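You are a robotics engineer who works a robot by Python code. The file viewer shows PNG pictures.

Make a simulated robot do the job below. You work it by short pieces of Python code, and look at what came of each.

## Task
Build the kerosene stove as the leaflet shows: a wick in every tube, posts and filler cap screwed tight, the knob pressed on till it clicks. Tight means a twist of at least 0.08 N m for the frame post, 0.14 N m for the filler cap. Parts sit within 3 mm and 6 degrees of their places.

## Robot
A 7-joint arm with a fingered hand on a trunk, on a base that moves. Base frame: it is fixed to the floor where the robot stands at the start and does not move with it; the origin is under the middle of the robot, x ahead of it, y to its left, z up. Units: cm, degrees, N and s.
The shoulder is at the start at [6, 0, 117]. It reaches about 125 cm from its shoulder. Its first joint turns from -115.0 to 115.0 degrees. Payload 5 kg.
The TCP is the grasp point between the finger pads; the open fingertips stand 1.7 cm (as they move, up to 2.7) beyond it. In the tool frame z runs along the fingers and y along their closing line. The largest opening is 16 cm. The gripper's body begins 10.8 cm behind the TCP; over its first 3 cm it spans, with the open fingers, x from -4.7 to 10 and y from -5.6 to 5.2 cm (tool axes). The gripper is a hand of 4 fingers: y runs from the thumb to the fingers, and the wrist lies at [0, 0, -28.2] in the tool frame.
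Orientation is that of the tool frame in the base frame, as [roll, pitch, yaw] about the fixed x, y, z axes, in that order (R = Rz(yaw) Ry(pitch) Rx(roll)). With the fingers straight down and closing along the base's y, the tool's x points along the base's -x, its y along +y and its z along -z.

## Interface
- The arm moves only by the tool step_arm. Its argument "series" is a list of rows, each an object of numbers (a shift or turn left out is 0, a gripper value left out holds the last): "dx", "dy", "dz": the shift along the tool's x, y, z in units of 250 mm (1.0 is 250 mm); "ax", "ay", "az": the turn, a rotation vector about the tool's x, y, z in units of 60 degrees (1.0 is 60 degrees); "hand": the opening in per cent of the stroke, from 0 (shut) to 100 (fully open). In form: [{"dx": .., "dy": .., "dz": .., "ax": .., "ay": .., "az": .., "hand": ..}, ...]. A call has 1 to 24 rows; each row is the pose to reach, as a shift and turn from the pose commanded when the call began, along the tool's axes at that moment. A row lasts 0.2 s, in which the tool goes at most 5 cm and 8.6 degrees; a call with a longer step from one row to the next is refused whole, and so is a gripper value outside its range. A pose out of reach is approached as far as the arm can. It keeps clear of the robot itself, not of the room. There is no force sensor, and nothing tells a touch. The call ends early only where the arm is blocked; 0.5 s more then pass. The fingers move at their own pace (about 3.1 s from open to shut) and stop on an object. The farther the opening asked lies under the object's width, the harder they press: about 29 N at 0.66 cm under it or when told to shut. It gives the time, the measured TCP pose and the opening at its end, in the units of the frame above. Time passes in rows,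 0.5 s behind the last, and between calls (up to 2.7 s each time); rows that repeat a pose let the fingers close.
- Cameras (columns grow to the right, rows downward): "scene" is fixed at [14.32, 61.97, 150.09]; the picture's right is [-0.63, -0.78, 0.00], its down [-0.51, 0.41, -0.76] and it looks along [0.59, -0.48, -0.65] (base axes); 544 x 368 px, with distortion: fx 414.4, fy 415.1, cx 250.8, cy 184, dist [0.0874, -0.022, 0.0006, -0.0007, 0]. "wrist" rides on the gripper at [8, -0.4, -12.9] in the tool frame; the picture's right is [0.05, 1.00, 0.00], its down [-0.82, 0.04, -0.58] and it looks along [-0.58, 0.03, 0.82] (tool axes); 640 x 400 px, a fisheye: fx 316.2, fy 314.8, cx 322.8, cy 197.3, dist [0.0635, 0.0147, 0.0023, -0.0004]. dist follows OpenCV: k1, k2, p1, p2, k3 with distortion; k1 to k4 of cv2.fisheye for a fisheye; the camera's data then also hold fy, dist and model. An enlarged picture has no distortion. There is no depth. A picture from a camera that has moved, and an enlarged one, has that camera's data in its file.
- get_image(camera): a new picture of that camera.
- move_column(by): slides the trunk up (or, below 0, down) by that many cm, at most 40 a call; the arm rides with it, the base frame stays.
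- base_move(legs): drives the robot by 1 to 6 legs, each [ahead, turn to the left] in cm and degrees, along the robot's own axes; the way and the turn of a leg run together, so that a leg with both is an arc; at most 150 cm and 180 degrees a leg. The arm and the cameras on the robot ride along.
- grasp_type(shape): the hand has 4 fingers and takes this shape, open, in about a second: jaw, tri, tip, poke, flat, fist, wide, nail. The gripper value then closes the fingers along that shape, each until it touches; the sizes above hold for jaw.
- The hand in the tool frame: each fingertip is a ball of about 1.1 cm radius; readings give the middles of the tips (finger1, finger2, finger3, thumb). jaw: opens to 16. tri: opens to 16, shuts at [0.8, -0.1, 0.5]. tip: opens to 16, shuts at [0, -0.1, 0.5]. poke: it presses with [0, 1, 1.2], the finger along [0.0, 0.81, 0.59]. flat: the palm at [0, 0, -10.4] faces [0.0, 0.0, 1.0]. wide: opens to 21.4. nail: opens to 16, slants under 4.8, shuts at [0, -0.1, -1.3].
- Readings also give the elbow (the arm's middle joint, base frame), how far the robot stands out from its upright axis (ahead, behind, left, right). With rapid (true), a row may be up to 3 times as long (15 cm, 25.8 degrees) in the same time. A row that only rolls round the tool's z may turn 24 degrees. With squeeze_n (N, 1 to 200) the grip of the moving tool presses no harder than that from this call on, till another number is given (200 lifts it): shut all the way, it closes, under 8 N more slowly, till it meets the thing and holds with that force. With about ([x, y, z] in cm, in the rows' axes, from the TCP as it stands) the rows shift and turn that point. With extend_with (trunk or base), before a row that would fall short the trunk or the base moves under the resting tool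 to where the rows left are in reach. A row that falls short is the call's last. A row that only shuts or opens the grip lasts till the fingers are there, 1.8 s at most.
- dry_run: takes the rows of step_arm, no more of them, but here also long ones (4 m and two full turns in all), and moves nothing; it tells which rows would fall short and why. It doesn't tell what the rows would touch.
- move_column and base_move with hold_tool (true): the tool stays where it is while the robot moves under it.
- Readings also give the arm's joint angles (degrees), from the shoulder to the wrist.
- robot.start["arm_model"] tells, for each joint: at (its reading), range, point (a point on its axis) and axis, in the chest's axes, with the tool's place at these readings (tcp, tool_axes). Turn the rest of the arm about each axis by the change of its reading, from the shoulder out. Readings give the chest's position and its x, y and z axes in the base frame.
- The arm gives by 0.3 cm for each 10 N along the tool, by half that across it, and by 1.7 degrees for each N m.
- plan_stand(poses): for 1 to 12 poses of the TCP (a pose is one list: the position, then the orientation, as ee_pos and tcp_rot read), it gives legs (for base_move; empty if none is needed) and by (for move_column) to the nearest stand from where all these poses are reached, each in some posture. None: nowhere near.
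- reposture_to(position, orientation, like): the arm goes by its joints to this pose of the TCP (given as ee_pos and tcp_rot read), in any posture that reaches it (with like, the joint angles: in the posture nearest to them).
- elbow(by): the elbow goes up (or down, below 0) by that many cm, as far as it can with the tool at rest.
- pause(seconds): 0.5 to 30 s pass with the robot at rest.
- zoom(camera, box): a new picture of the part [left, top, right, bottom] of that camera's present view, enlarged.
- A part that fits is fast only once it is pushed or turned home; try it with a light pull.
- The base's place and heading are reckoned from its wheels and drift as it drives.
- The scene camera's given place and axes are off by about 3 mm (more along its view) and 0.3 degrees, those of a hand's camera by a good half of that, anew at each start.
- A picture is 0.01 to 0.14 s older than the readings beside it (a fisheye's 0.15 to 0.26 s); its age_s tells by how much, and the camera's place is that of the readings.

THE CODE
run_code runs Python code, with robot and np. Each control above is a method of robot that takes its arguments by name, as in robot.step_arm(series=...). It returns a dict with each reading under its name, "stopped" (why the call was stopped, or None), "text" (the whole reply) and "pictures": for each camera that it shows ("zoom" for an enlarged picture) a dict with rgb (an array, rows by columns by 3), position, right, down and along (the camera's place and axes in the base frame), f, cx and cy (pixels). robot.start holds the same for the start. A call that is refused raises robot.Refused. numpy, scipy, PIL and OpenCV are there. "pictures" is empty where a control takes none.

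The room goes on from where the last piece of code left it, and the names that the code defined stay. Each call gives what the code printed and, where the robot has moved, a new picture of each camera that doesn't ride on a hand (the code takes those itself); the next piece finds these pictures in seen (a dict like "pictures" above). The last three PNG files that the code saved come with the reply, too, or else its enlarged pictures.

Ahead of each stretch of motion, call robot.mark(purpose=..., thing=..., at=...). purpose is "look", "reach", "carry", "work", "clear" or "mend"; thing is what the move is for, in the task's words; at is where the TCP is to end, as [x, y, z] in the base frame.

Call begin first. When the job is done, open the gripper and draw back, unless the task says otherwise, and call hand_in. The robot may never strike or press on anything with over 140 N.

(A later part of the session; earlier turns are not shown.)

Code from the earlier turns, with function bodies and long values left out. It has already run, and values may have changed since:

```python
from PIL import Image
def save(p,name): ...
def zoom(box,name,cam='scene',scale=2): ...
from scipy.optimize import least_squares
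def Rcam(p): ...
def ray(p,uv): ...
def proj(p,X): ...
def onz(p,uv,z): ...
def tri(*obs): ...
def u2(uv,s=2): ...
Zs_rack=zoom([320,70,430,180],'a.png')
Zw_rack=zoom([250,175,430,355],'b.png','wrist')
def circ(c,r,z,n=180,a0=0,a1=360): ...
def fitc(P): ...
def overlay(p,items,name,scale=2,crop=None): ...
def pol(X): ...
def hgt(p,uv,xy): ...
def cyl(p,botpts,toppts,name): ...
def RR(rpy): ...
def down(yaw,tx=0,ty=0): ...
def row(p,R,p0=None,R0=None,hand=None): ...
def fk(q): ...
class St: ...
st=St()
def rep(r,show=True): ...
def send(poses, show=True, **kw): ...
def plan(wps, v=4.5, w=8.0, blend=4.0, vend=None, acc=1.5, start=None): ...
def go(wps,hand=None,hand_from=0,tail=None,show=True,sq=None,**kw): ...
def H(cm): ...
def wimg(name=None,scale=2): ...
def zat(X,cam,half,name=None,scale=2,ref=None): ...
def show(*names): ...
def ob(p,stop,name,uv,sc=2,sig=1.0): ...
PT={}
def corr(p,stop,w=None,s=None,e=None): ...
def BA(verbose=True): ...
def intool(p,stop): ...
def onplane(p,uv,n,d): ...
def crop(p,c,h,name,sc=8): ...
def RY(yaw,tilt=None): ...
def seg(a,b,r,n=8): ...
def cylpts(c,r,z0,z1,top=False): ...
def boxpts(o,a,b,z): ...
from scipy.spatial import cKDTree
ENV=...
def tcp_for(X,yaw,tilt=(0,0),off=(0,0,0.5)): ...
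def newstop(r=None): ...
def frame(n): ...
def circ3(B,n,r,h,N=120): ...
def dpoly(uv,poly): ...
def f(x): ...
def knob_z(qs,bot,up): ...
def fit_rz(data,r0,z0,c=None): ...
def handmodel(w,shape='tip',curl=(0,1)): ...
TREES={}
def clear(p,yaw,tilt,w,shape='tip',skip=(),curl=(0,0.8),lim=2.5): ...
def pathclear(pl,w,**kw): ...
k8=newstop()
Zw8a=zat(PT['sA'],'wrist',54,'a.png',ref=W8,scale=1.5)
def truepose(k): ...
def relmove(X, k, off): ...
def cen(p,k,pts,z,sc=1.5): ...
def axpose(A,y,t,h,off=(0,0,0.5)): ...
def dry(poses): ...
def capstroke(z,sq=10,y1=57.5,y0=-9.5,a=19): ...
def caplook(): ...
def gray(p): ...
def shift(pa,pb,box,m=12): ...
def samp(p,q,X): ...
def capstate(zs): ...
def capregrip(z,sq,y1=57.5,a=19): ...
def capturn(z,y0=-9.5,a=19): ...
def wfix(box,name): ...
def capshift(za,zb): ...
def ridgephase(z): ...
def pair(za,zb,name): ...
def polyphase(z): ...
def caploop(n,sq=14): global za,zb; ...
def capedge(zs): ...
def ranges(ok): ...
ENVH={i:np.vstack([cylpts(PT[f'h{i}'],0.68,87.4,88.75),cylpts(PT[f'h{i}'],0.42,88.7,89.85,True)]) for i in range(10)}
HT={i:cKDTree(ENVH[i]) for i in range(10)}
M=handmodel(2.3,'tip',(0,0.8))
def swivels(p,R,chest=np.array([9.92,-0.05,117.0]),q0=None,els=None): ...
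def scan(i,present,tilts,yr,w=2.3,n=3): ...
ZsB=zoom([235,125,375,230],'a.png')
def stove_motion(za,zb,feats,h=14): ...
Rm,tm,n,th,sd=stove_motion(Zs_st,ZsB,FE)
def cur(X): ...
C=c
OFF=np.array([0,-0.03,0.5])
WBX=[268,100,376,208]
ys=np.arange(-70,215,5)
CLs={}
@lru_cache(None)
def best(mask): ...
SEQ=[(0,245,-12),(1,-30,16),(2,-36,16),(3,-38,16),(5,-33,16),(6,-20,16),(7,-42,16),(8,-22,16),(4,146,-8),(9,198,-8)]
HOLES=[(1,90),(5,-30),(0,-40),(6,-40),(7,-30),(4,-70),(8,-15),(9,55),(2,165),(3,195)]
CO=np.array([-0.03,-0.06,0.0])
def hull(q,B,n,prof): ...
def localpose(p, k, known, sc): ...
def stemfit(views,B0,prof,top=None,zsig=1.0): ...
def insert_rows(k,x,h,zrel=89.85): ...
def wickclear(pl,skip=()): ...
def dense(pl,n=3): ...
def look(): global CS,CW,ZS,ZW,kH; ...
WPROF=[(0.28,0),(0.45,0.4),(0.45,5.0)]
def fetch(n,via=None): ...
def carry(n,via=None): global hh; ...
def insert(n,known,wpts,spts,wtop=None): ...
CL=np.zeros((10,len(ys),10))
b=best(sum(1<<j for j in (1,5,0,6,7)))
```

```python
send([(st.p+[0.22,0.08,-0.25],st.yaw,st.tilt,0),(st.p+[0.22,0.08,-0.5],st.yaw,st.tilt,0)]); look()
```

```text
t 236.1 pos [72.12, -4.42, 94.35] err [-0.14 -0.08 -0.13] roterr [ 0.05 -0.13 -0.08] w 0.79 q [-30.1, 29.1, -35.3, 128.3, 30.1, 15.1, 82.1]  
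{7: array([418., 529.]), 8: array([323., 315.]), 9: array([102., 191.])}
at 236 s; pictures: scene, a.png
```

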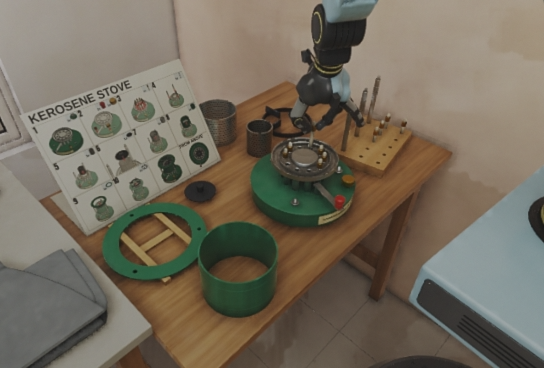

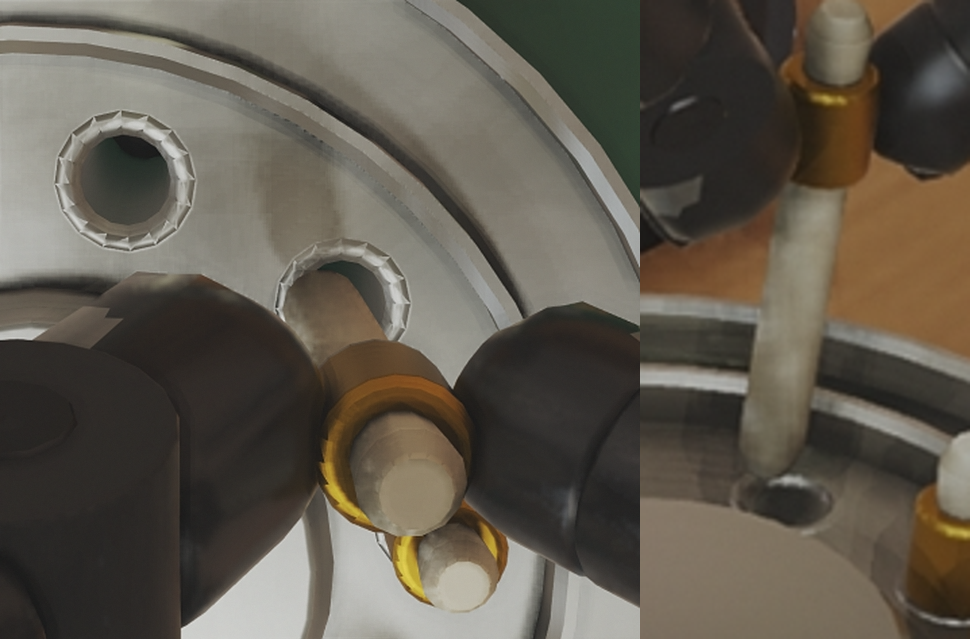

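```python
insert(5,{8:(343,304),9:(125,181)},[(322,271),(284,308),(366,303),(305,355),(385,338)],[(768,477),(738,438),(805,448),(775,205),(843,205)],(416,493))
fetch(6); carry(6)
```

```text
pose corr [-0.03  0.26  0.04  0.09  0.01  0.01] offset [-0.23 -0.23] tilt [-0.21 -2.68] len 5.96 rms 1.18
t 238.0 pos [72.11, -4.52, 90.52] err [-0.01 -0.04 -0.05] roterr [-0.07  0.12 -0.13] w 0.79 q [-24.0, 32.2, -28.2, 128.7, 33.4, 10.1, 79.1]  
shift in pinch [-0.33 -1.31] 0.98
fetch 16 99 {'plate': 1.0, 'in0': 1.46, 'in8': 0.91, 'p1': 1.11}
t 244.3 pos [70.77, -30.64, 82.97] err [-0.06 -0.2   0.07] roterr [-0.14 -0.15 -0.01] w 0.89 q [8.4, 43.1, -20.6, 119.1, 44.3, 7.6, 66.5]  
[[0.0, 1.53, 0.55], [-0.01, -1.83, 0.38]] [67.2, 31.0, 35.0, 42.7]
carry 17 98 {} {}
t 248.3 pos [66.18, 2.29, 94.77] err [ 0.12 -0.22 -0.21] roterr [-0.08  0.18 -0.26] w 0.89 q [-61.8, 42.8, -62.2, 127.2, 37.2, 35.5, 135.7]  
[[0.0, 1.53, 0.55], [-0.01, -1.83, 0.38]] [63.5, 31.0, 38.7, 35.0]
{3: array([ 95., 396.]), 4: array([319., 315.]), 5: array([458., 113.])}
at 248 s; pictures: scene, b.png, a.png
```

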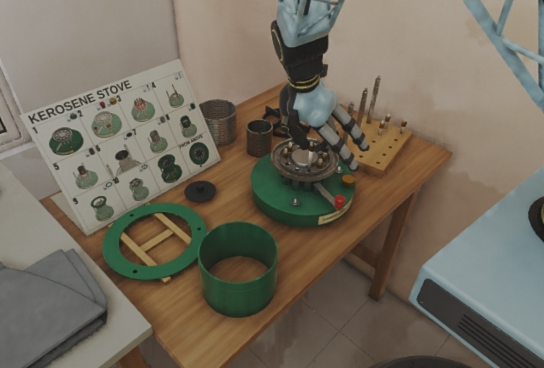

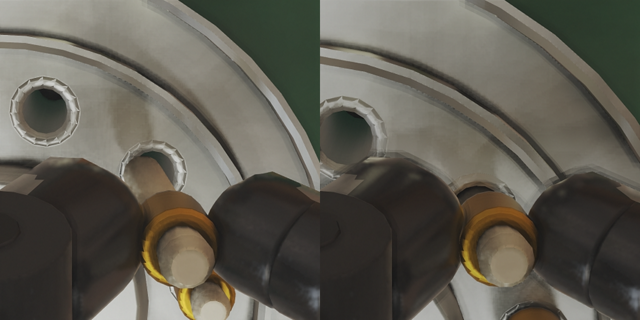

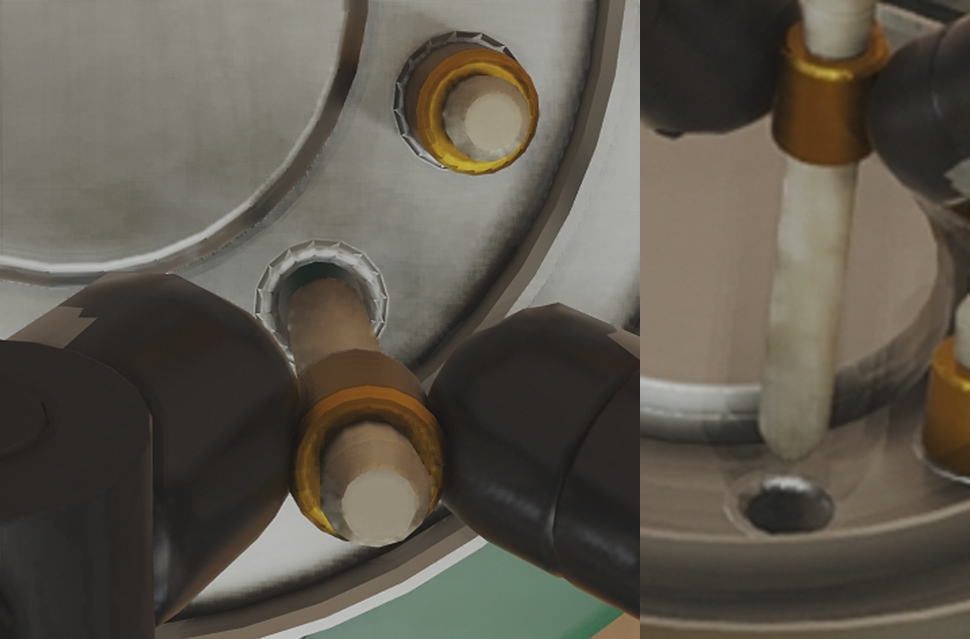

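```python
insert(6,{4:(322,304),5:(461,99)},[(327,278),(288,312),(369,312),(294,360),(378,348)],[(792,459),(759,420),(828,425),(784,180),(854,180)],(380,504))
fetch(7); carry(7)
```

```text
pose corr [-0.02  0.14  0.    0.05  0.01 -0.02] offset [-0.07  0.11] tilt [ 0.53 -0.08] len 5.97 rms 0.77
t 250.1 pos [65.89, 2.43, 90.7] err [-0.04 -0.15  0.01] roterr [ 0.01  0.22 -0.16] w 0.89 q [-58.2, 45.3, -56.5, 127.7, 41.3, 31.3, 133.8]  
shift in pinch [-0.01  1.7 ] 0.98
fetch 18 97.5 {'plate': 1.12, 'in5': 1.32, 'in4': 0.94, 'wall': 0.79, 'p1': 0.91, 'w9': 1.18, 'w4': 1.41}
t 257.0 pos [71.98, -34.81, 82.9] err [-0.02 -0.03 -0.  ] roterr [ 0.21  0.01 -0.25] w 1.08 q [13.5, 44.7, -22.1, 115.6, 69.4, 14.4, 17.9]  
[[0.04, 1.37, 0.63], [-0.02, -1.87, 0.5]] [68.8, 31.0, 35.0, 48.3]
carry 19 99 {'p1': 0.99, 'wall': 0.79} {}
t 261.3 pos [74.1, -2.76, 94.94] err [-0.21 -0.15 -0.04] roterr [-0.13 -0.03 -0.03] w 1.07 q [-3.3, 27.3, -14.1, 123.4, 46.1, 26.9, -14.7]  
[[0.04, 1.37, 0.63], [-0.02, -1.87, 0.5]] [76.6, 31.0, 35.0, 35.0]
{0: array([233.,  85.]), 8: array([261., 543.]), 9: array([322., 320.])}
at 261 s; pictures: scene, b.png, a.png
```

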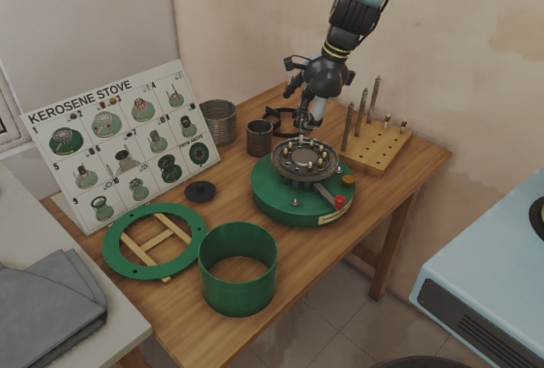

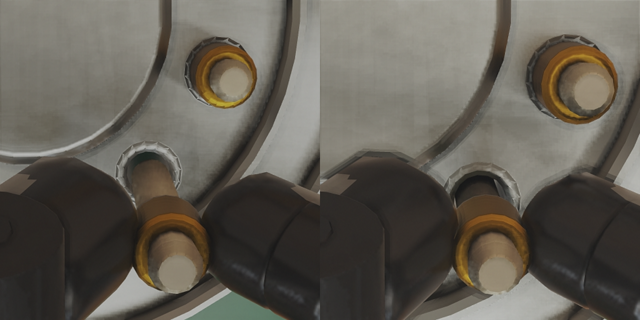

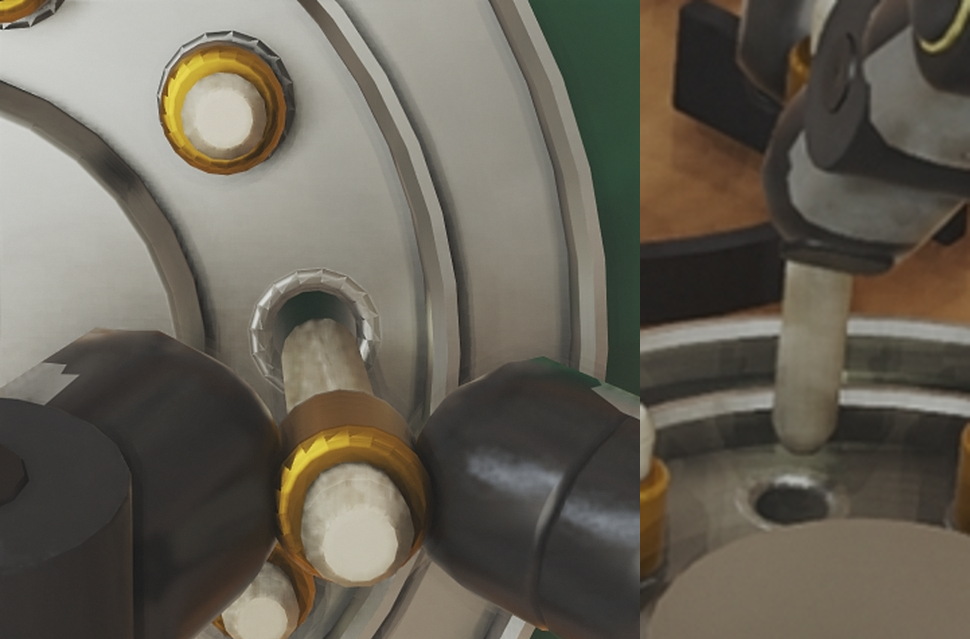

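```python
insert(7,{9:(316,331),0:(227,99)},[(320,319),(280,352),(360,350),(285,400),(371,385)],[(803,455),(773,420),(838,425),(784,275),(850,285)],(359,539))
fetch(8); print(st.last['elbow']); carry(8)
```

```text
pose corr [ 0.13  0.07  0.    0.03 -0.05 -0.01] offset [0.05 0.02] tilt [-0.41  0.89] len 6.05 rms 0.75
t 263.0 pos [74.3, -2.71, 90.45] err [-0.08 -0.07 -0.07] roterr [-0.08  0.05 -0.01] w 1.04 q [0.8, 31.7, -9.3, 123.3, 51.0, 22.7, -20.5]  
shift in pinch [ 1.32 -1.18] 0.98
fetch 20 97.5 {'plate': 0.92, 'in0': 1.24, 'in9': 0.71, 'p0': 1.49}
t 269.6 pos [68.43, -40.55, 82.83] err [-0.08 -0.02 -0.09] roterr [-0.02  0.01  0.14] w 0.94 q [38.0, 44.1, -1.7, 108.8, 15.9, 20.1, -110.0]  
[[0.0, 1.5, 0.59], [0.04, -1.83, 0.37]] [69.4, 31.0, 35.0, 47.4]
[45.45, -23.68, 149.56]
carry 19 98 {} {}
t 274.0 pos [71.26, 4.6, 95.01] err [ 0.04 -0.11  0.01] roterr [ 0.37 -0.11 -0.  ] w 0.93 q [-13.7, 24.7, -9.4, 125.9, 6.7, 21.1, -60.7]  
[[0.0, 1.5, 0.59], [0.04, -1.83, 0.37]] [70.9, 31.0, 35.0, 35.0]
{0: array([173., 622.]), 1: array([309., 480.]), 2: array([323., 269.]), 3: array([172.,  62.])}
at 274 s; pictures: scene, b.png, a.png
```

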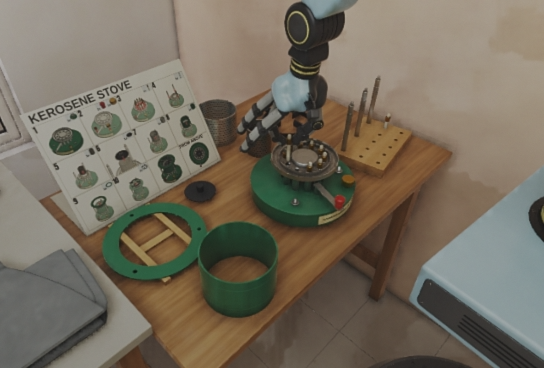

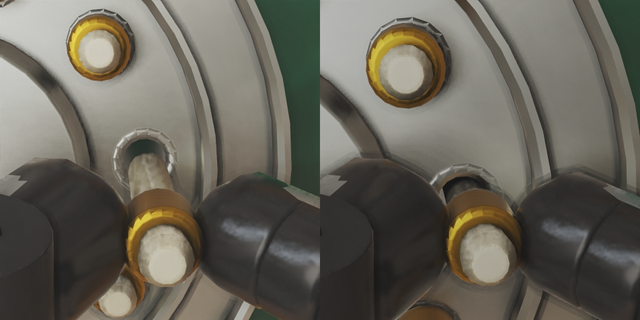

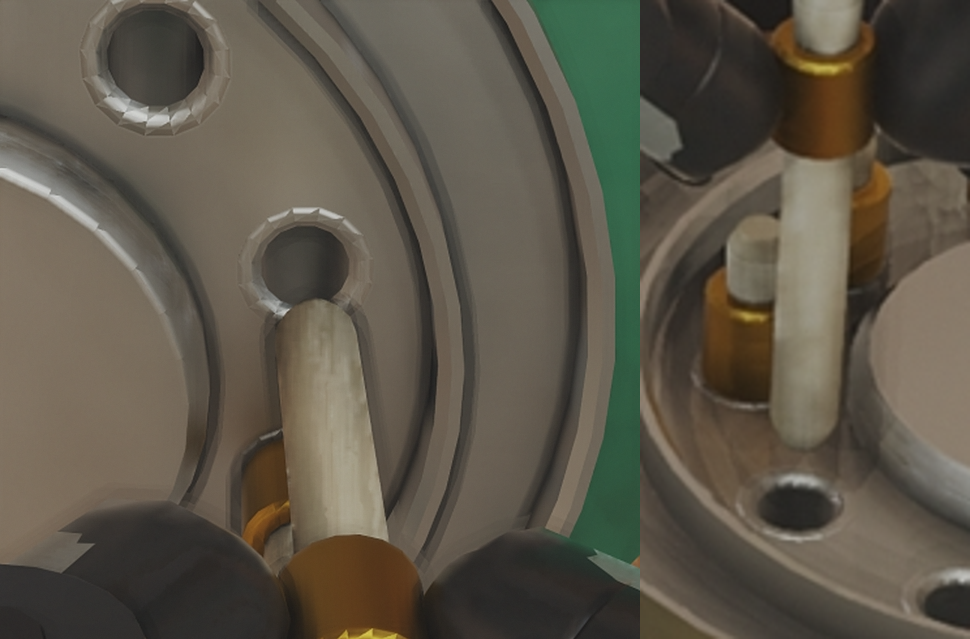

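```python
insert(8,{2:(304,267),3:(155,62)},[(314,298),(275,340),(356,335),(293,540),(387,530)],[(803,448),(771,415),(839,415),(783,175),(852,175)])
fetch(9); print(st.last['elbow']); carry(9)
```

```text
pose corr [ 0.08  0.17  0.05  0.07 -0.04  0.01] offset [ 0.01 -0.02] tilt [-1.06  1.38] len 5.91 rms 0.93
t 275.9 pos [71.18, 4.41, 90.5] err [-0.03 -0.15  0.07] roterr [0.03 0.09 0.04] w 1.0 q [-12.4, 29.5, -7.9, 126.0, 7.1, 16.3, -60.9]  
shift in pinch [-0.09  2.07] 0.99
fetch 19 97.5 {'plate': 0.81, 'in2': 0.87, 'p0': 1.4}
t 282.6 pos [73.11, -39.38, 83.03] err [-0.2  -0.16  0.11] roterr [-0.24  0.02 -0.08] w 1.11 q [43.4, 48.2, 7.6, 99.3, 5.3, 31.3, -150.9]  
[[0.01, 1.62, 0.65], [-0.04, -1.77, 0.29]] [67.3, 31.0, 35.0, 48.8]
[45.38, -27.23, 147.24]
carry 19 98 {} {}
t 286.9 pos [68.24, 4.29, 94.86] err [-0.02 -0.03 -0.14] roterr [ 0.17  0.05 -0.43] w 1.03 q [7.2, 23.5, 9.9, 128.6, 5.6, 21.9, -113.1]  
[[0.01, 1.62, 0.65], [0.02, -1.7, 0.39]] [62.3, 31.0, 35.0, 35.0]
{1: array([ 90., 588.]), 2: array([263., 473.]), 3: array([326., 270.]), 4: array([235.,  33.])}
at 287 s; pictures: scene, b.png, a.png
```

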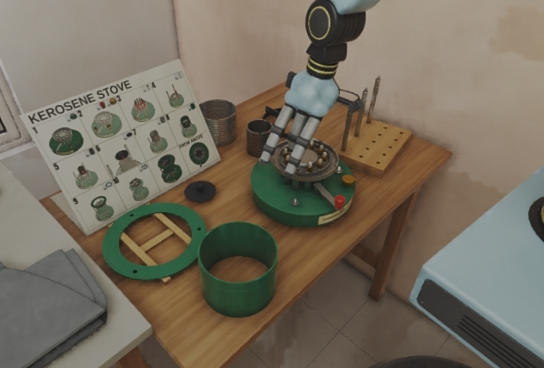

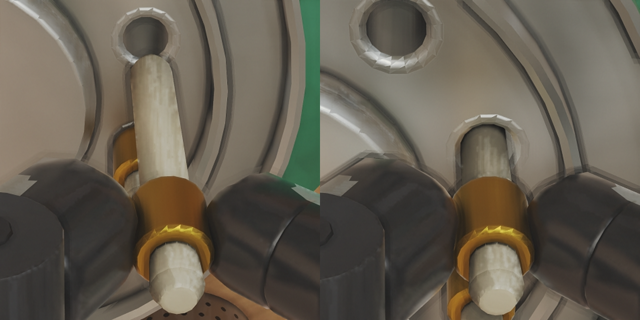

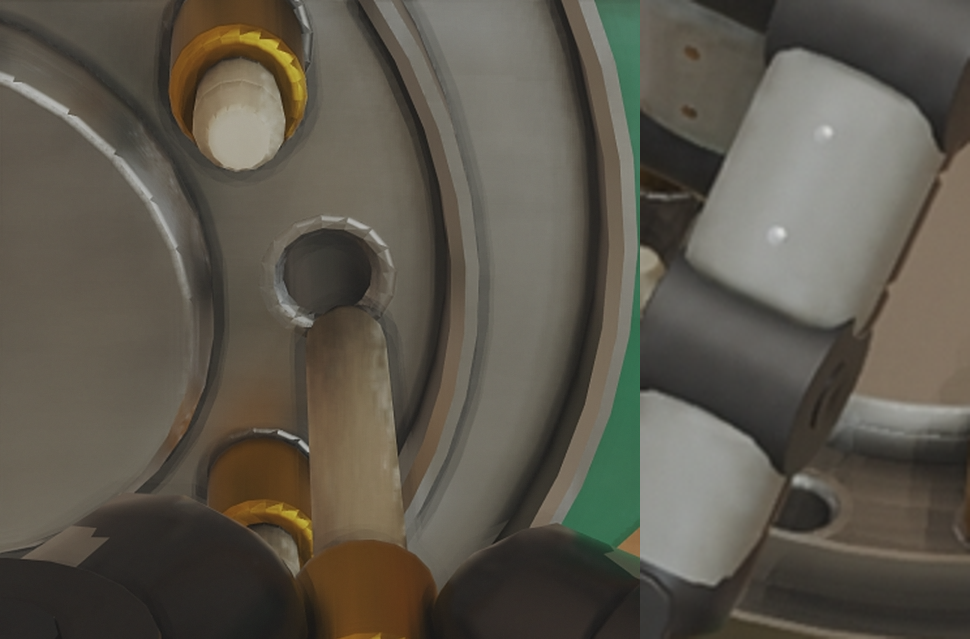

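```python
insert(9,{3:(329,275)},[(346,305),(306,345),(388,342),(312,545),(406,535)],None)
# post geometry
q0=corr(Zw_rack,0); qs=corr(Zs_rack,'s')
print('shoulder',fit_rz([(q0,u2([(1086,1008),(1098,995),(1120,991),(1140,998),(1146,1012)])),(qs,u2([(371,234),(380,243),(395,244),(405,237)]))],0.65,93.6,PT['p0']))
print('knurl top',fit_rz([(q0,u2([(1066,910),(1080,902),(1100,902),(1120,911)])),(qs,u2([(365,288),(380,294),(397,291)]))],0.65,91.5,PT['p0']))
print('knurl bottom',fit_rz([(q0,u2([(1028,768),(1045,760),(1065,760),(1082,768)]))],0.65,87,PT['p0']))
print('hole',fit_rz([(q0,u2([(962,532),(968,520),(980,514)])),(qs,u2([(318,538),(330,546),(345,546),(354,540)]))],0.75,78.8,PT['p0']))
qa=corr(Zw8a,k8); print('stud r',fit_rz([(qa,u2([(497,487),(505,480),(525,481),(535,490),(525,498),(505,497)],1.5))],0.2,82.9,PT['sA']),fit_rz([(qa,u2([(489,475),(545,478)],1.5))],0.3,82.7,PT['sA']),PT['sA'],PT['sAw'])
```

```text
pose corr [-0.03 -0.04 -0.03 -0.02  0.01 -0.  ] offset [-0.09 -0.2 ] tilt [-1.54 -2.19] len 6.0 rms 0.43
t 288.8 pos [68.26, 4.23, 90.56] err [-0.05 -0.12 -0.1 ] roterr [ 0.17  0.05 -0.43] w 1.03 q [7.3, 28.3, 10.0, 128.9, 4.7, 16.7, -112.9]  
shift in pinch [0.1  3.87] 0.96
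shoulder (array([ 0.67, 93.63]), np.float64(0.5807788136353179))
knurl top (array([ 0.67, 91.33]), np.float64(0.6089864961575664))
knurl bottom (array([ 0.7 , 87.35]), np.float64(0.944371304265424))
hole (array([ 0.83, 79.04]), np.float64(0.3975162428725108))
stud r (array([ 0.2 , 82.89]), np.float64(0.17984363459573113)) (array([ 2.46, 81.5 ]), np.float64(0.020688314574256975)) [64.28  8.16 82.89] [64.27  8.17 81.68]
at 289 s; pictures: scene, b.png
```

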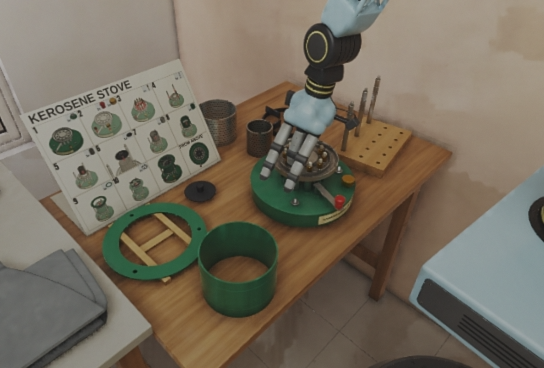

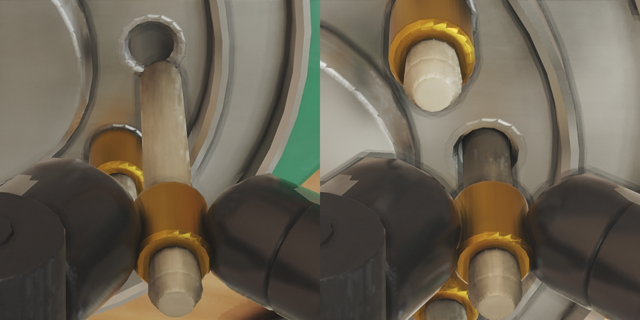

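```python
PZ=90.8; PT['sC']=np.r_[C+10.1*np.array([np.cos(np.radians(5.35)),np.sin(np.radians(5.35))]),PT['sA'][2]]
print([pol(PT[n]) for n in ('sA','sB','sC')],PT['sC'])
for i in range(3): ENV[f'p{i}']=np.vstack([cylpts(PT[f'p{i}'],0.7,79,93.65,True),cylpts(PT[f'p{i}'],0.35,93.6,94.65,True)])
for i in range(3):
    cs={y:clear(tcp_for([*PT[f'p{i}'][:2],PZ],y,(0,0)),y,(0,0),2.8,skip=[f'p{j}' for j in range(i+1)]) for y in range(90,240,10)}
    print(i,{y:min(c.values(),default=2.5) for y,c in cs.items()})
def fetchpost(i,y,z1=100,first=True):
    w=PT[f'p{i}']; g=tcp_for([w[0],w[1],PZ],y,(0,0),OFF)-CO
    wps=[(np.r_[st.p[:2],z1],st.yaw,st.tilt),(np.r_[g[:2],max(z1,100)],y,(0,0)),(g+[0,0,2.2],y,(0,0))]
    pl=plan(wps,blend=[3,2.5],w=8.4,vend=1.6,acc=1.6)+[(g+[0,0,d],y,np.zeros(2)) for d in (1.0,0.3,0)]
    c=pathclear(dense(pl),2.8,curl=(0,),lim=1.5,skip=('platefloor',)); print(len(pl),c)
    if min([v for k,v in c.items() if k not in('plate',) and k[:2]!='in'],default=1)<0.45: raise RuntimeError('check')
    h0=H(2.1) if first else H(3.0)
    send([(st.p,st.yaw,st.tilt,h0)],show=False)
    robot.mark(purpose='reach',thing='frame post',at=g.tolist()); ENV.pop(f'p{i}')
    r=send([(p,yy,tt,h0 if k<3 else H(2.9)) for k,(p,yy,tt) in enumerate(pl)]+[(g,y,(0,0),H(2.9)),(g,y,(0,0),0),(g,y,(0,0),0)],squeeze_n=5); print(r['fingertips'][1::2],r['stands out'])
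fetchpost(0,200,z1=98.5)
kP=newstop(); ZwP=zoom([250,40,400,260],'b.png','wrist',1); Zs=zoom([235,95,375,200],'c.png')
```

```text
[(10.12, 125.3), (10.12, -114.5), (10.1, 5.3)] [80.2   0.85 82.89]
0 {90: 2.5, 100: 2.5, 110: 2.5, 120: 2.5, 130: 2.5, 140: 2.5, 150: 2.5, 160: 2.45, 170: 2.12, 180: 2.15, 190: 1.88, 200: 1.82, 210: 2.11, 220: 2.43, 230: 2.5}
1 {90: 2.5, 100: 2.5, 110: 2.5, 120: 2.5, 130: 2.5, 140: 2.5, 150: 2.5, 160: 2.5, 170: 2.5, 180: 2.24, 190: 1.82, 200: 1.78, 210: 2.15, 220: 2.5, 230: 2.5}
2 {90: 2.5, 100: 2.5, 110: 2.5, 120: 2.5, 130: 2.5, 140: 2.5, 150: 2.5, 160: 2.5, 170: 2.5, 180: 2.5, 190: 2.5, 200: 2.5, 210: 2.5, 220: 2.5, 230: 2.02}
14 {'plate': 0.99, 'in3': 1.08, 'p0': 0.63}
t 294.6 pos [73.8, -20.37, 91.32] err [ 0.05 -0.08  0.02] roterr [-0.03  0.09 -0.3 ] w 0.91 q [21.4, 35.0, 2.5, 111.2, -2.7, 33.8, -126.8]  
[[0.02, 1.48, 0.57], [-0.03, -1.83, 0.43]] [70.4, 31.0, 35.0, 35.0]
at 295 s; pictures: scene, b.png, c.png
```

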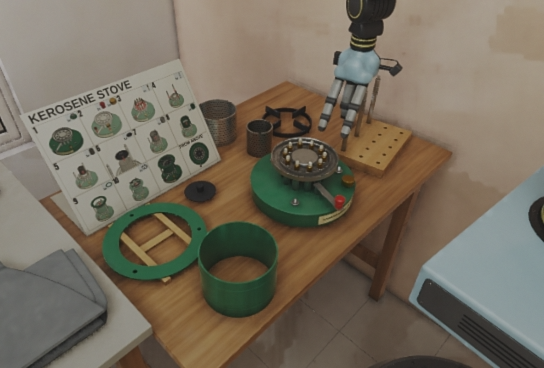

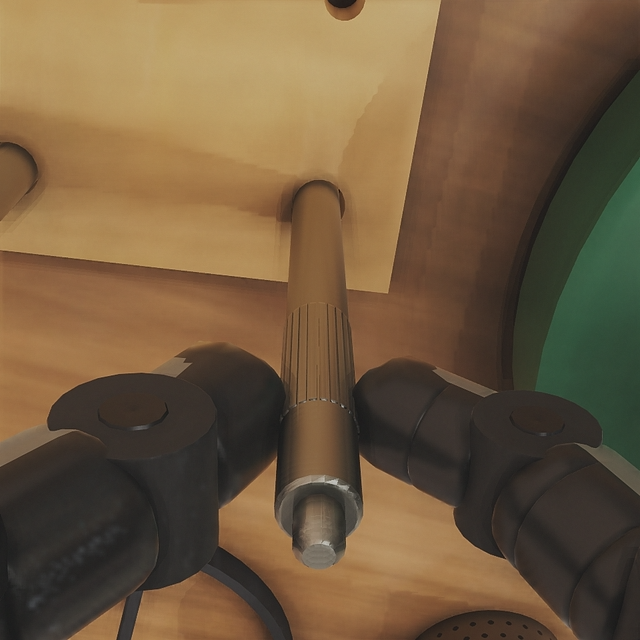

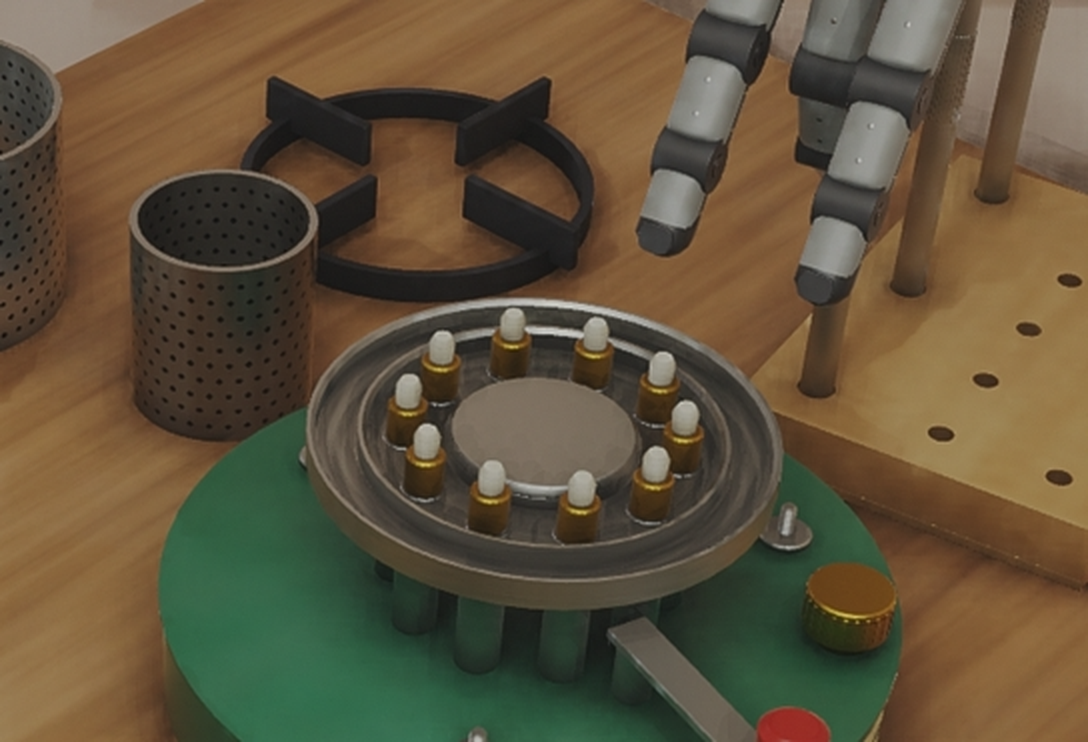

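```python
def carrypost(sn,y,via=(),dz=7.4,zup=9):
    global hh
    hh=cur(PT[sn]); p0=st.p.copy(); g=tcp_for([hh[0],hh[1],PZ+dz],y,(0,0),OFF)-CO; t=np.zeros(2)
    lift=[(p0+[0,0,d],st.yaw,t) for d in (0.5,1.4,2.6,4.0)]
    pl=lift+plan([(p0+[0,0,zup],st.yaw)]+[(np.r_[v[0],p0[2]+zup],v[1]) for v in via]+[(np.r_[g[:2],p0[2]+zup],y),(g,y)],blend=[2.5]+[4]*len(via)+[1.0],v=3.5,w=8.4,vend=0.8,acc=1.5,start=lift[-1])
    c=pathclear(dense(pl),1.3,lim=1.2); out={}
    for p,yy,tt in dense(pl)[12:]:
        X=p-np.outer(np.linspace(0,15.0,30),[0,0,1])
        for k,P in ENV.items():
            if k not in TREES or TREES[k][0] is not P: TREES[k]=(P,cKDTree(P))
            d=round(float(TREES[k][1].query(X)[0].min()-0.7),2)
            if d<1.2 and k not in('rack','studs'): out[k]=min(out.get(k,9),d)
    print(len(pl),c,out)
    if min(list(c.values())+list(out.values()),default=1)<0.6: raise RuntimeError('check')
    robot.mark(purpose='carry',thing='frame post',at=[g[0],g[1],96.6])
    r=send([(p,yy,tt,0) for p,yy,tt in pl]); print(r['fingertips'][1::2],r['stands out'])
    lookpost()
def lookpost():
    global kH,ZW,ZW2,ZS,ZS2,CS,CS2
    kH=newstop(); ZW=zat([hh[0],hh[1],85.5],'wrist',54); ZW2=robot.zoom(camera='wrist',box=[268,140,376,248])['pictures']['zoom']
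    ZS=zat([hh[0],hh[1],86.5],'scene',45); ZS2=zat([hh[0],hh[1],97],'scene',45)
    def cr(Z,z):
        us=proj(corr(Z,'s'),[hh[0],hh[1],z])[0]; c=(int(np.clip(us[0]-50,0,544-100)),int(np.clip(us[1]-106,0,371-213)))
        return c,np.array(Image.fromarray(Z['rgb']).crop((c[0],c[1],c[0]+100,c[1]+213)).resize((300,639),Image.BICUBIC))
    CS,A=cr(ZS,86.3); CS2,B=cr(ZS2,98)
    Image.fromarray(np.hstack([ZW['rgb'][:639],A,B])).save('a.png'); Image.fromarray(ZW2['rgb']).save('b.png')
    print('stud at',proj(corr(ZW,kH),[hh,hh-[0,0,1.21]]),(proj(corr(ZS,'s'),hh)[0]-CS+0.5)*3+[640,0])
carrypost('sB',200)
```

```text
12 {} {'plate': 1.07}
t 297.4 pos [66.02, -9.32, 98.58] err [-0.07 -0.07 -0.12] roterr [-0.03  0.09 -0.3 ] w 0.87 q [15.2, 20.4, 5.4, 125.1, -3.5, 34.7, -117.0]  
[[-0.1, 1.45, 0.66], [-0.03, -1.83, 0.43]] [62.2, 31.0, 35.0, 35.0]
stud at [[330.62 316.06]
 [330.25 295.54]] [758.6  513.77]
at 297 s; pictures: scene, a.png, b.png
```

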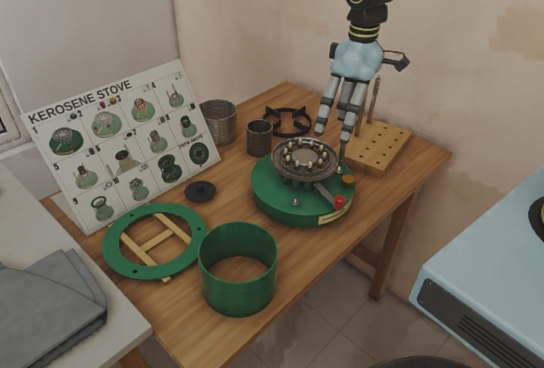

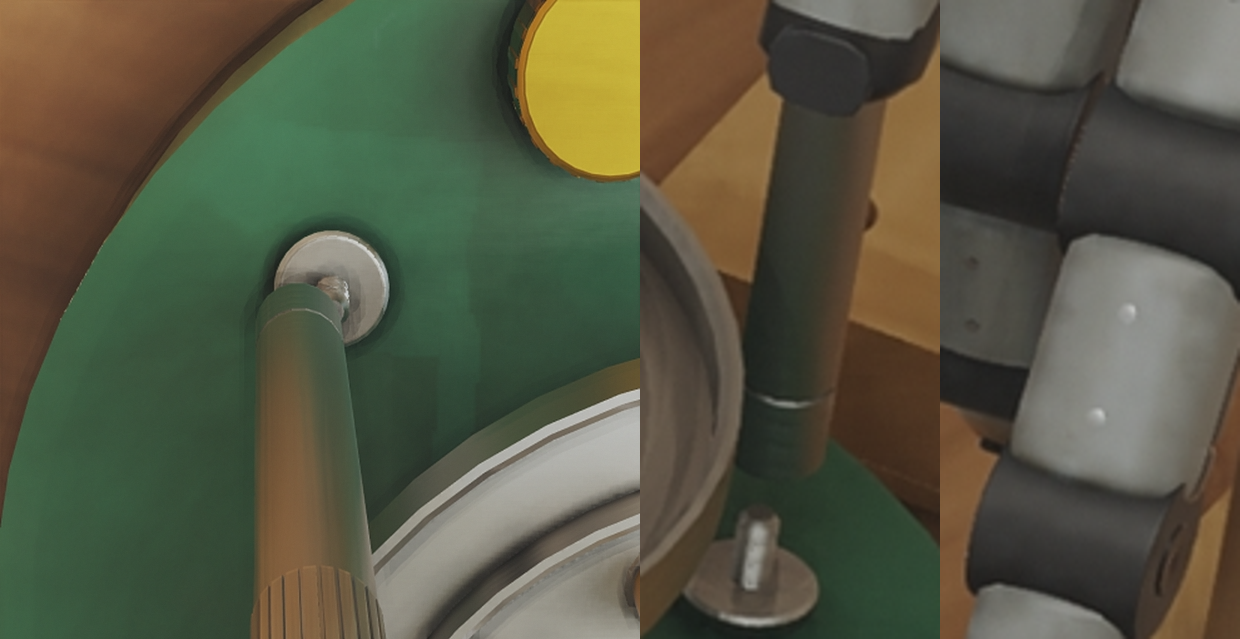

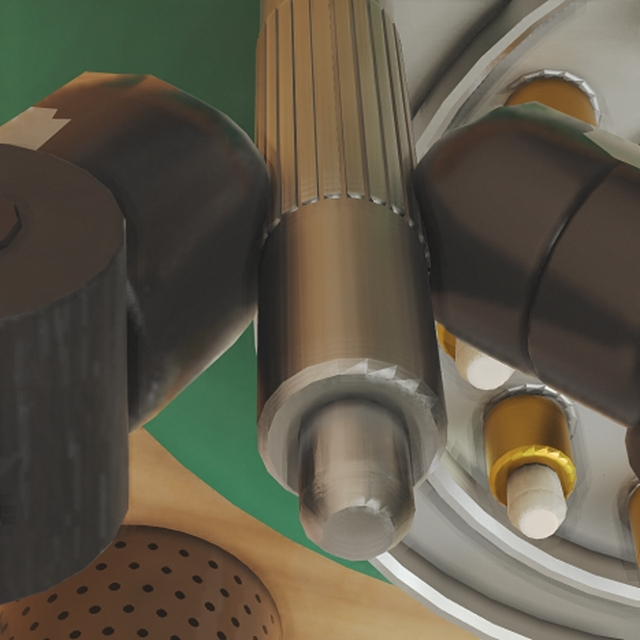

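```python
PPROF=[(0.66,0),(0.68,0.05),(0.68,16)]
def postfit(washer,wpts,spts,tip,sstud=None,L=None,rprof=None):
    e=localpose(ZW,kH,[(hh-[0,0,1.21],washer)],1) if washer is not None else None
    p,R=truepose(kH); qw=corr(ZW,kH); qs=corr(ZS,'s')
    sc=lambda a:(np.array(a,float)-[640,0]+0.5)/3-0.5+np.array(CS)
    ds=np.zeros(2) if sstud is None else proj(qs,hh)[0]-sc(sstud)
    views=[(qw,np.array(wpts,float),0.8)]+([(qs,sc(spts)+ds,1.2)] if spts else [])
    def f(x):
        nn=np.array([x[3],x[4],1]);nn/=np.linalg.norm(nn); r=[dpoly(uv,hull(q,x[:3],nn,PPROF))*wt for q,uv,wt in views]
        T=x[:3]+nn*x[5]; r+=[(proj(corr(ZW2,kH),T)[0]-tip)/3,[(T[2]-(p[2]-0.5+3.85))/0.12],[(x[5]-(L or 18.3))/(0.04 if L else 1)]]
        return np.concatenate(r)
    s=least_squares(f,[hh[0],hh[1],p[2]-15,0,0,18.3],x_scale=0.1,jac=lambda x:np.array([(f(x+d)-f(x-d))/(2*d.sum()) for d in np.diag([.005,.005,.005,.0005,.0005,.005])]).T); x=s.x
    c=x[:3]+np.r_[x[3:5],1]*(p[2]-0.5-x[2])
    print('corr',e,'foot',x[:3],'offset',hh[:2]-x[:2],'gap',round(x[2]-hh[2],2),'tilt',np.degrees(x[3:5]),'L',round(x[5],2),'contact in tool',R.inv().apply(c-p),'rms',s.fun.std().round(2))
    return x
xP=postfit((333,290),[(299,284),(258,325),(341,325),(253,590),(374,580),(275,292),(325,294)],[(778,479),(735,455),(825,458),(779,115),(880,110)],(358,530),(758,512))
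```

```text
corr [ 0.07 -0.01  0.02 -0.01 -0.06  0.  ] foot [66.31 -9.84 83.64] offset [-0.24  0.51] gap 0.75 tilt [-0.47  1.56] L 18.23 contact in tool [-0.05 -0.15  0.5 ] rms 0.65
at 297 s; pictures: none, as the robot has not moved
```

```python
d=np.r_[hh[:2]-xP[:2],0]
send([(st.p+d*0.6+[0,0,-0.15],st.yaw,st.tilt,0),(st.p+d+[0,0,-0.45],st.yaw,st.tilt,0)]); lookpost()
```

```text
t 298.2 pos [65.85, -8.69, 98.18] err [ 0.    0.05 -0.07] roterr [-0.13  0.06 -0.3 ] w 0.87 q [14.7, 20.5, 5.5, 125.7, -3.6, 33.9, -116.3]  
stud at [[336.28 314.27]
 [337.13 293.22]] [758.6  513.77]
at 298 s; pictures: scene, a.png, b.png
```

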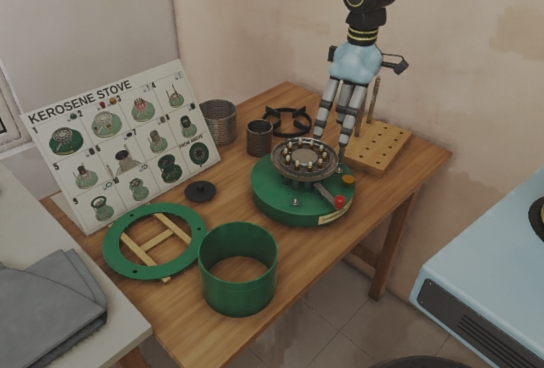

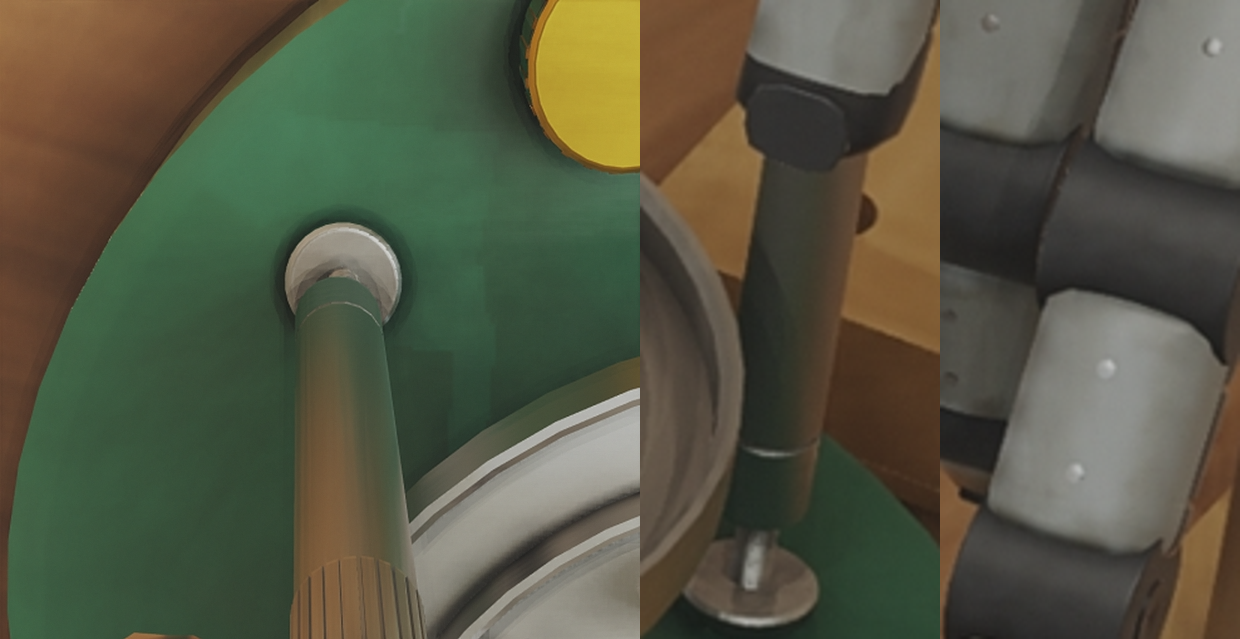

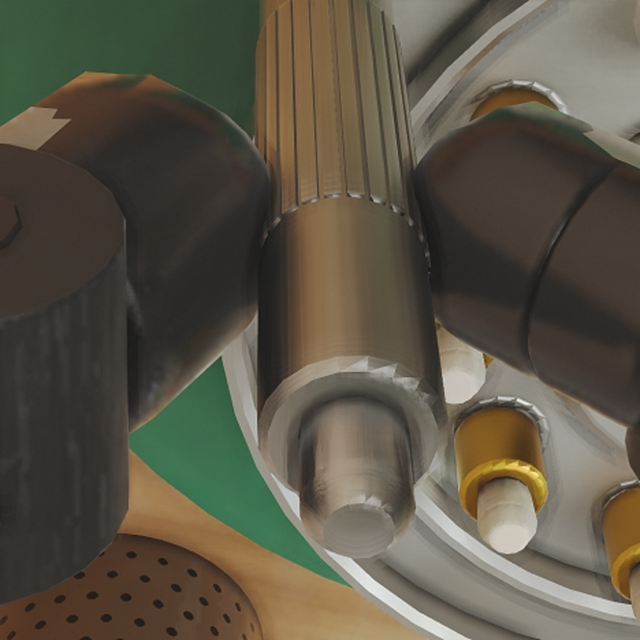

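```python
xP=postfit((343,282),[(340,276),(298,318),(383,318),(294,580),(415,570),(316,284),(366,286)],[(768,530),(810,500),(764,165),(865,160),(752,270)],(360,528),(758,512))
d=np.r_[hh[:2]-xP[:2],0]; gap=xP[2]-hh[2]; p0=st.p.copy()
r=send([(p0+d+[0,0,-z],st.yaw,st.tilt,0) for z in (0.05,gap,gap+0.2,gap+0.45,gap+0.7)]); lookpost()
```

```text
corr [ 0.15 -0.02  0.04 -0.02 -0.12  0.  ] foot [66.19 -9.31 83.14] offset [-0.13 -0.02] gap 0.24 tilt [-1.49  1.15] L 18.64 contact in tool [ 0.28 -0.23  0.5 ] rms 1.57
t 299.6 pos [65.71, -9.07, 97.28] err [-0.01 -0.31 -0.03] roterr [-0.03  0.09 -0.3 ] w 0.83 q [13.6, 21.4, 4.0, 126.1, -2.8, 32.7, -117.2]  
stud at [[330.5  304.15]
 [331.18 281.12]] [758.6  513.77]
at 300 s; pictures: scene, a.png, b.png
```

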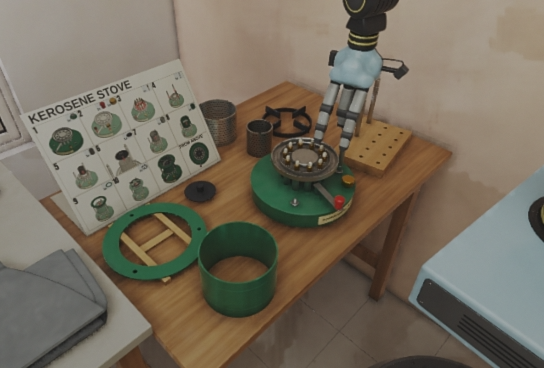

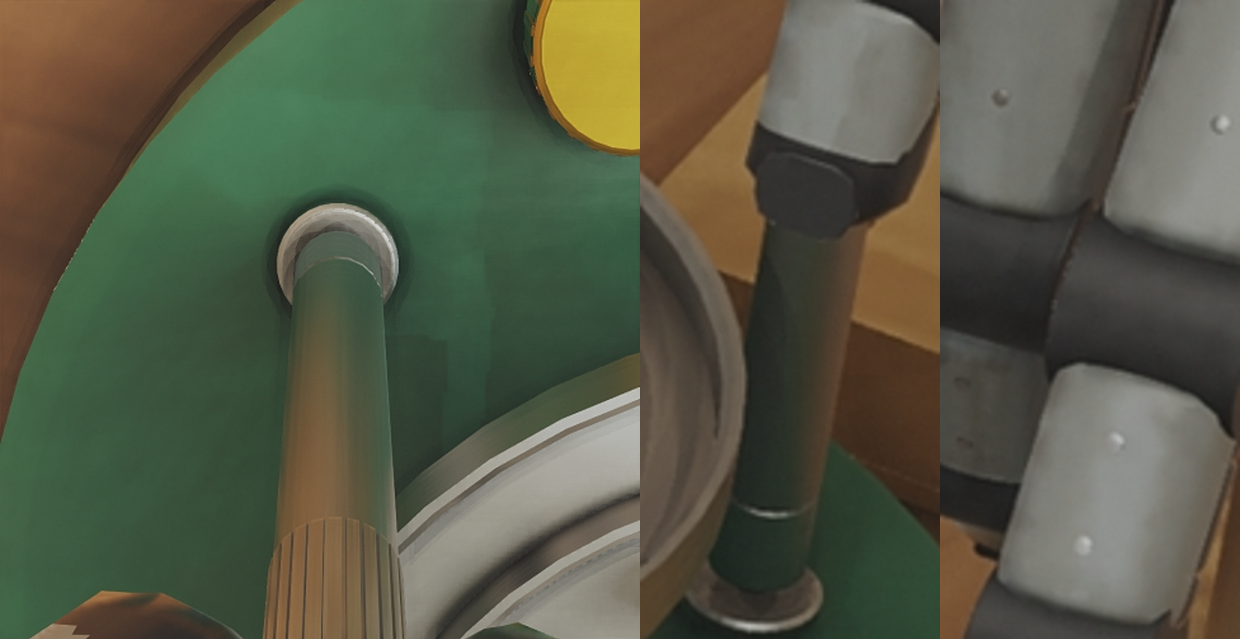

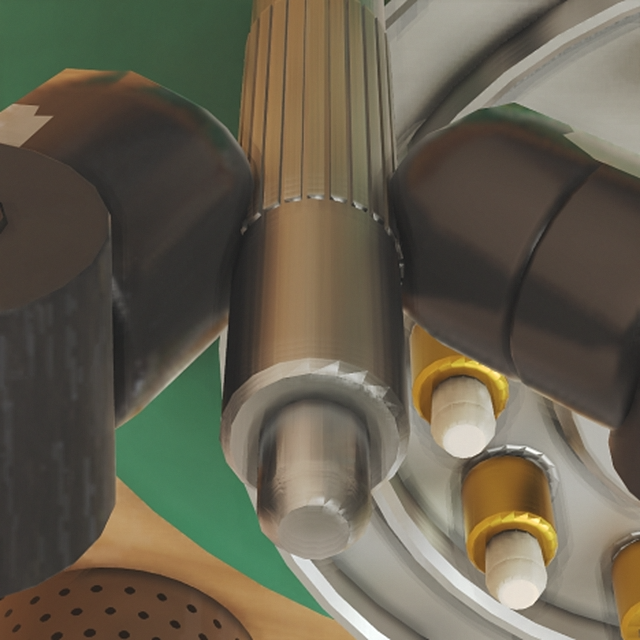

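```python
def stove_update(show=True):
    global Rm,tm
    z=robot.zoom(camera='scene',box=[235,125,375,230])['pictures']['zoom']; q=corr(z,'s'); A=[];B=[]
    for X in FE2:
        u=proj(q,X)[0]; x,y=int(round(u[0])),int(round(u[1])); d,c=shift(ZsRef,z,(x-13,y-13,x+13,y+13),8)
        if c>0.9: A.append(X[:2]);B.append(onz(q,u+d,X[2])[:2])
    A=np.array(A);B=np.array(B); ca,cb=A.mean(0),B.mean(0); a=A-ca;b=B-cb
    th=np.arctan2((a[:,0]*b[:,1]-a[:,1]*b[:,0]).sum(),(a*b).sum()); R2=np.array([[np.cos(th),-np.sin(th)],[np.sin(th),np.cos(th)]]); t2=cb-R2@ca
    Rm,tm=R2@RmRef,R2@tmRef+t2
    if show: print('stove: n',len(A),'turn',round(np.degrees(th),2),'shift',R2@C+t2-C,'sd',np.std(B-(A@R2.T+t2)).round(3))
    return z
ZsRef=ZsB; RmRef,tmRef=Rm.copy(),tm.copy()
FE2=[cur(PT['sAw']),cur(PT['pin'])+[0,0,1.6],cur(PT['pin'])+[0,0,-0.8],cur(PT['neck'])+[0,0,0.3]]+list(onz(corr(ZsB,'s'),u2([(645,655),(700,665)]),79.5))+list(onz(corr(ZsB,'s'),u2([(625,418)]),84).reshape(1,3))+list(onz(corr(ZsB,'s'),u2([(478,450),(562,460)]),81.5))
stove_update(); hh=cur(PT['sB']); print(hh)
xP=postfit((338,264),[(338,231),(294,272),(381,272),(274,530),(398,530)],[(760,594),(808,560),(762,240),(863,235),(747,380)],(314,529),None,L=18.25)
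```

```text
stove: n 8 turn -0.38 shift [-0.05  0.02] sd 0.013
[65.95 -9.28 82.89]
corr [ 0.13  0.04  0.04  0.03 -0.11  0.  ] foot [65.91 -9.3  82.17] offset [0.05 0.02] gap -0.72 tilt [-0.02  0.22] L 18.3 contact in tool [ 0.01 -0.22  0.5 ] rms 1.55
at 300 s; pictures: 403_zoom.png
```

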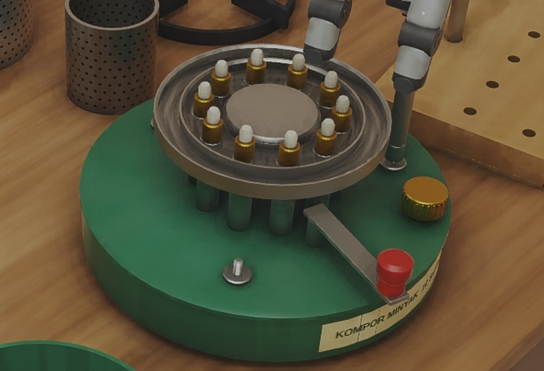

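```python
robot.mark(purpose='work',thing='frame post',at=[65.9,-9.28,96.7])
PA=np.array([hh[0]-0.06,hh[1]+0.0,st.p[2]-0.08])
def roll(y1,hand,step=23.5):
    y0=st.yaw; n=int(np.ceil(abs(y1-y0)/step))
    return [(st.p.copy(),y0+(y1-y0)*i/n,np.zeros(2),hand) for i in range(1,n+1)]
send([(PA,st.yaw,st.tilt,0)]*2); print([l for l in st.last['text'].split('\n') if 'allow' in l])
za=robot.zoom(camera='wrist',box=[268,140,376,248])['pictures']['zoom']
r=send(roll(20,0)); zb=robot.zoom(camera='wrist',box=[268,140,376,248])['pictures']['zoom']; print([l for l in st.last['text'].split('\n') if 'allow' in l],r['fingertips'][1::2],r['stands out'])
Image.fromarray(np.hstack([za['rgb'],zb['rgb']])).save('a.png'); stove_update(); ZF=[zat([hh[0],hh[1],84],'scene',45,'b.png',1.5)]
```

```text
t 300.3 pos [65.87, -9.29, 97.23] err [-0.02 -0.01  0.  ] roterr [ 0.06  0.13 -0.3 ] w 0.87 q [14.1, 21.6, 4.1, 125.8, -2.7, 32.9, -117.8]  
["joints allow a turn about the tool's z of: [350.0, -110.0]"]
t 302.6 pos [65.91, -9.34, 97.24] err [ 0.02 -0.06  0.01] roterr [-0.03  0.09 -0.4 ] w 0.86 q [-24.0, 27.1, -40.6, 125.8, 29.3, 36.9, 32.8]  
["joints allow a turn about the tool's z of: [170.0, -290.0]"] [[-0.01, 1.37, 0.53], [-0.01, -1.87, 0.51]] [66.2, 31.0, 35.0, 35.0]
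stove: n 8 turn -0.35 shift [-0.05  0.03] sd 0.009
at 303 s; pictures: scene, a.png, b.png
```

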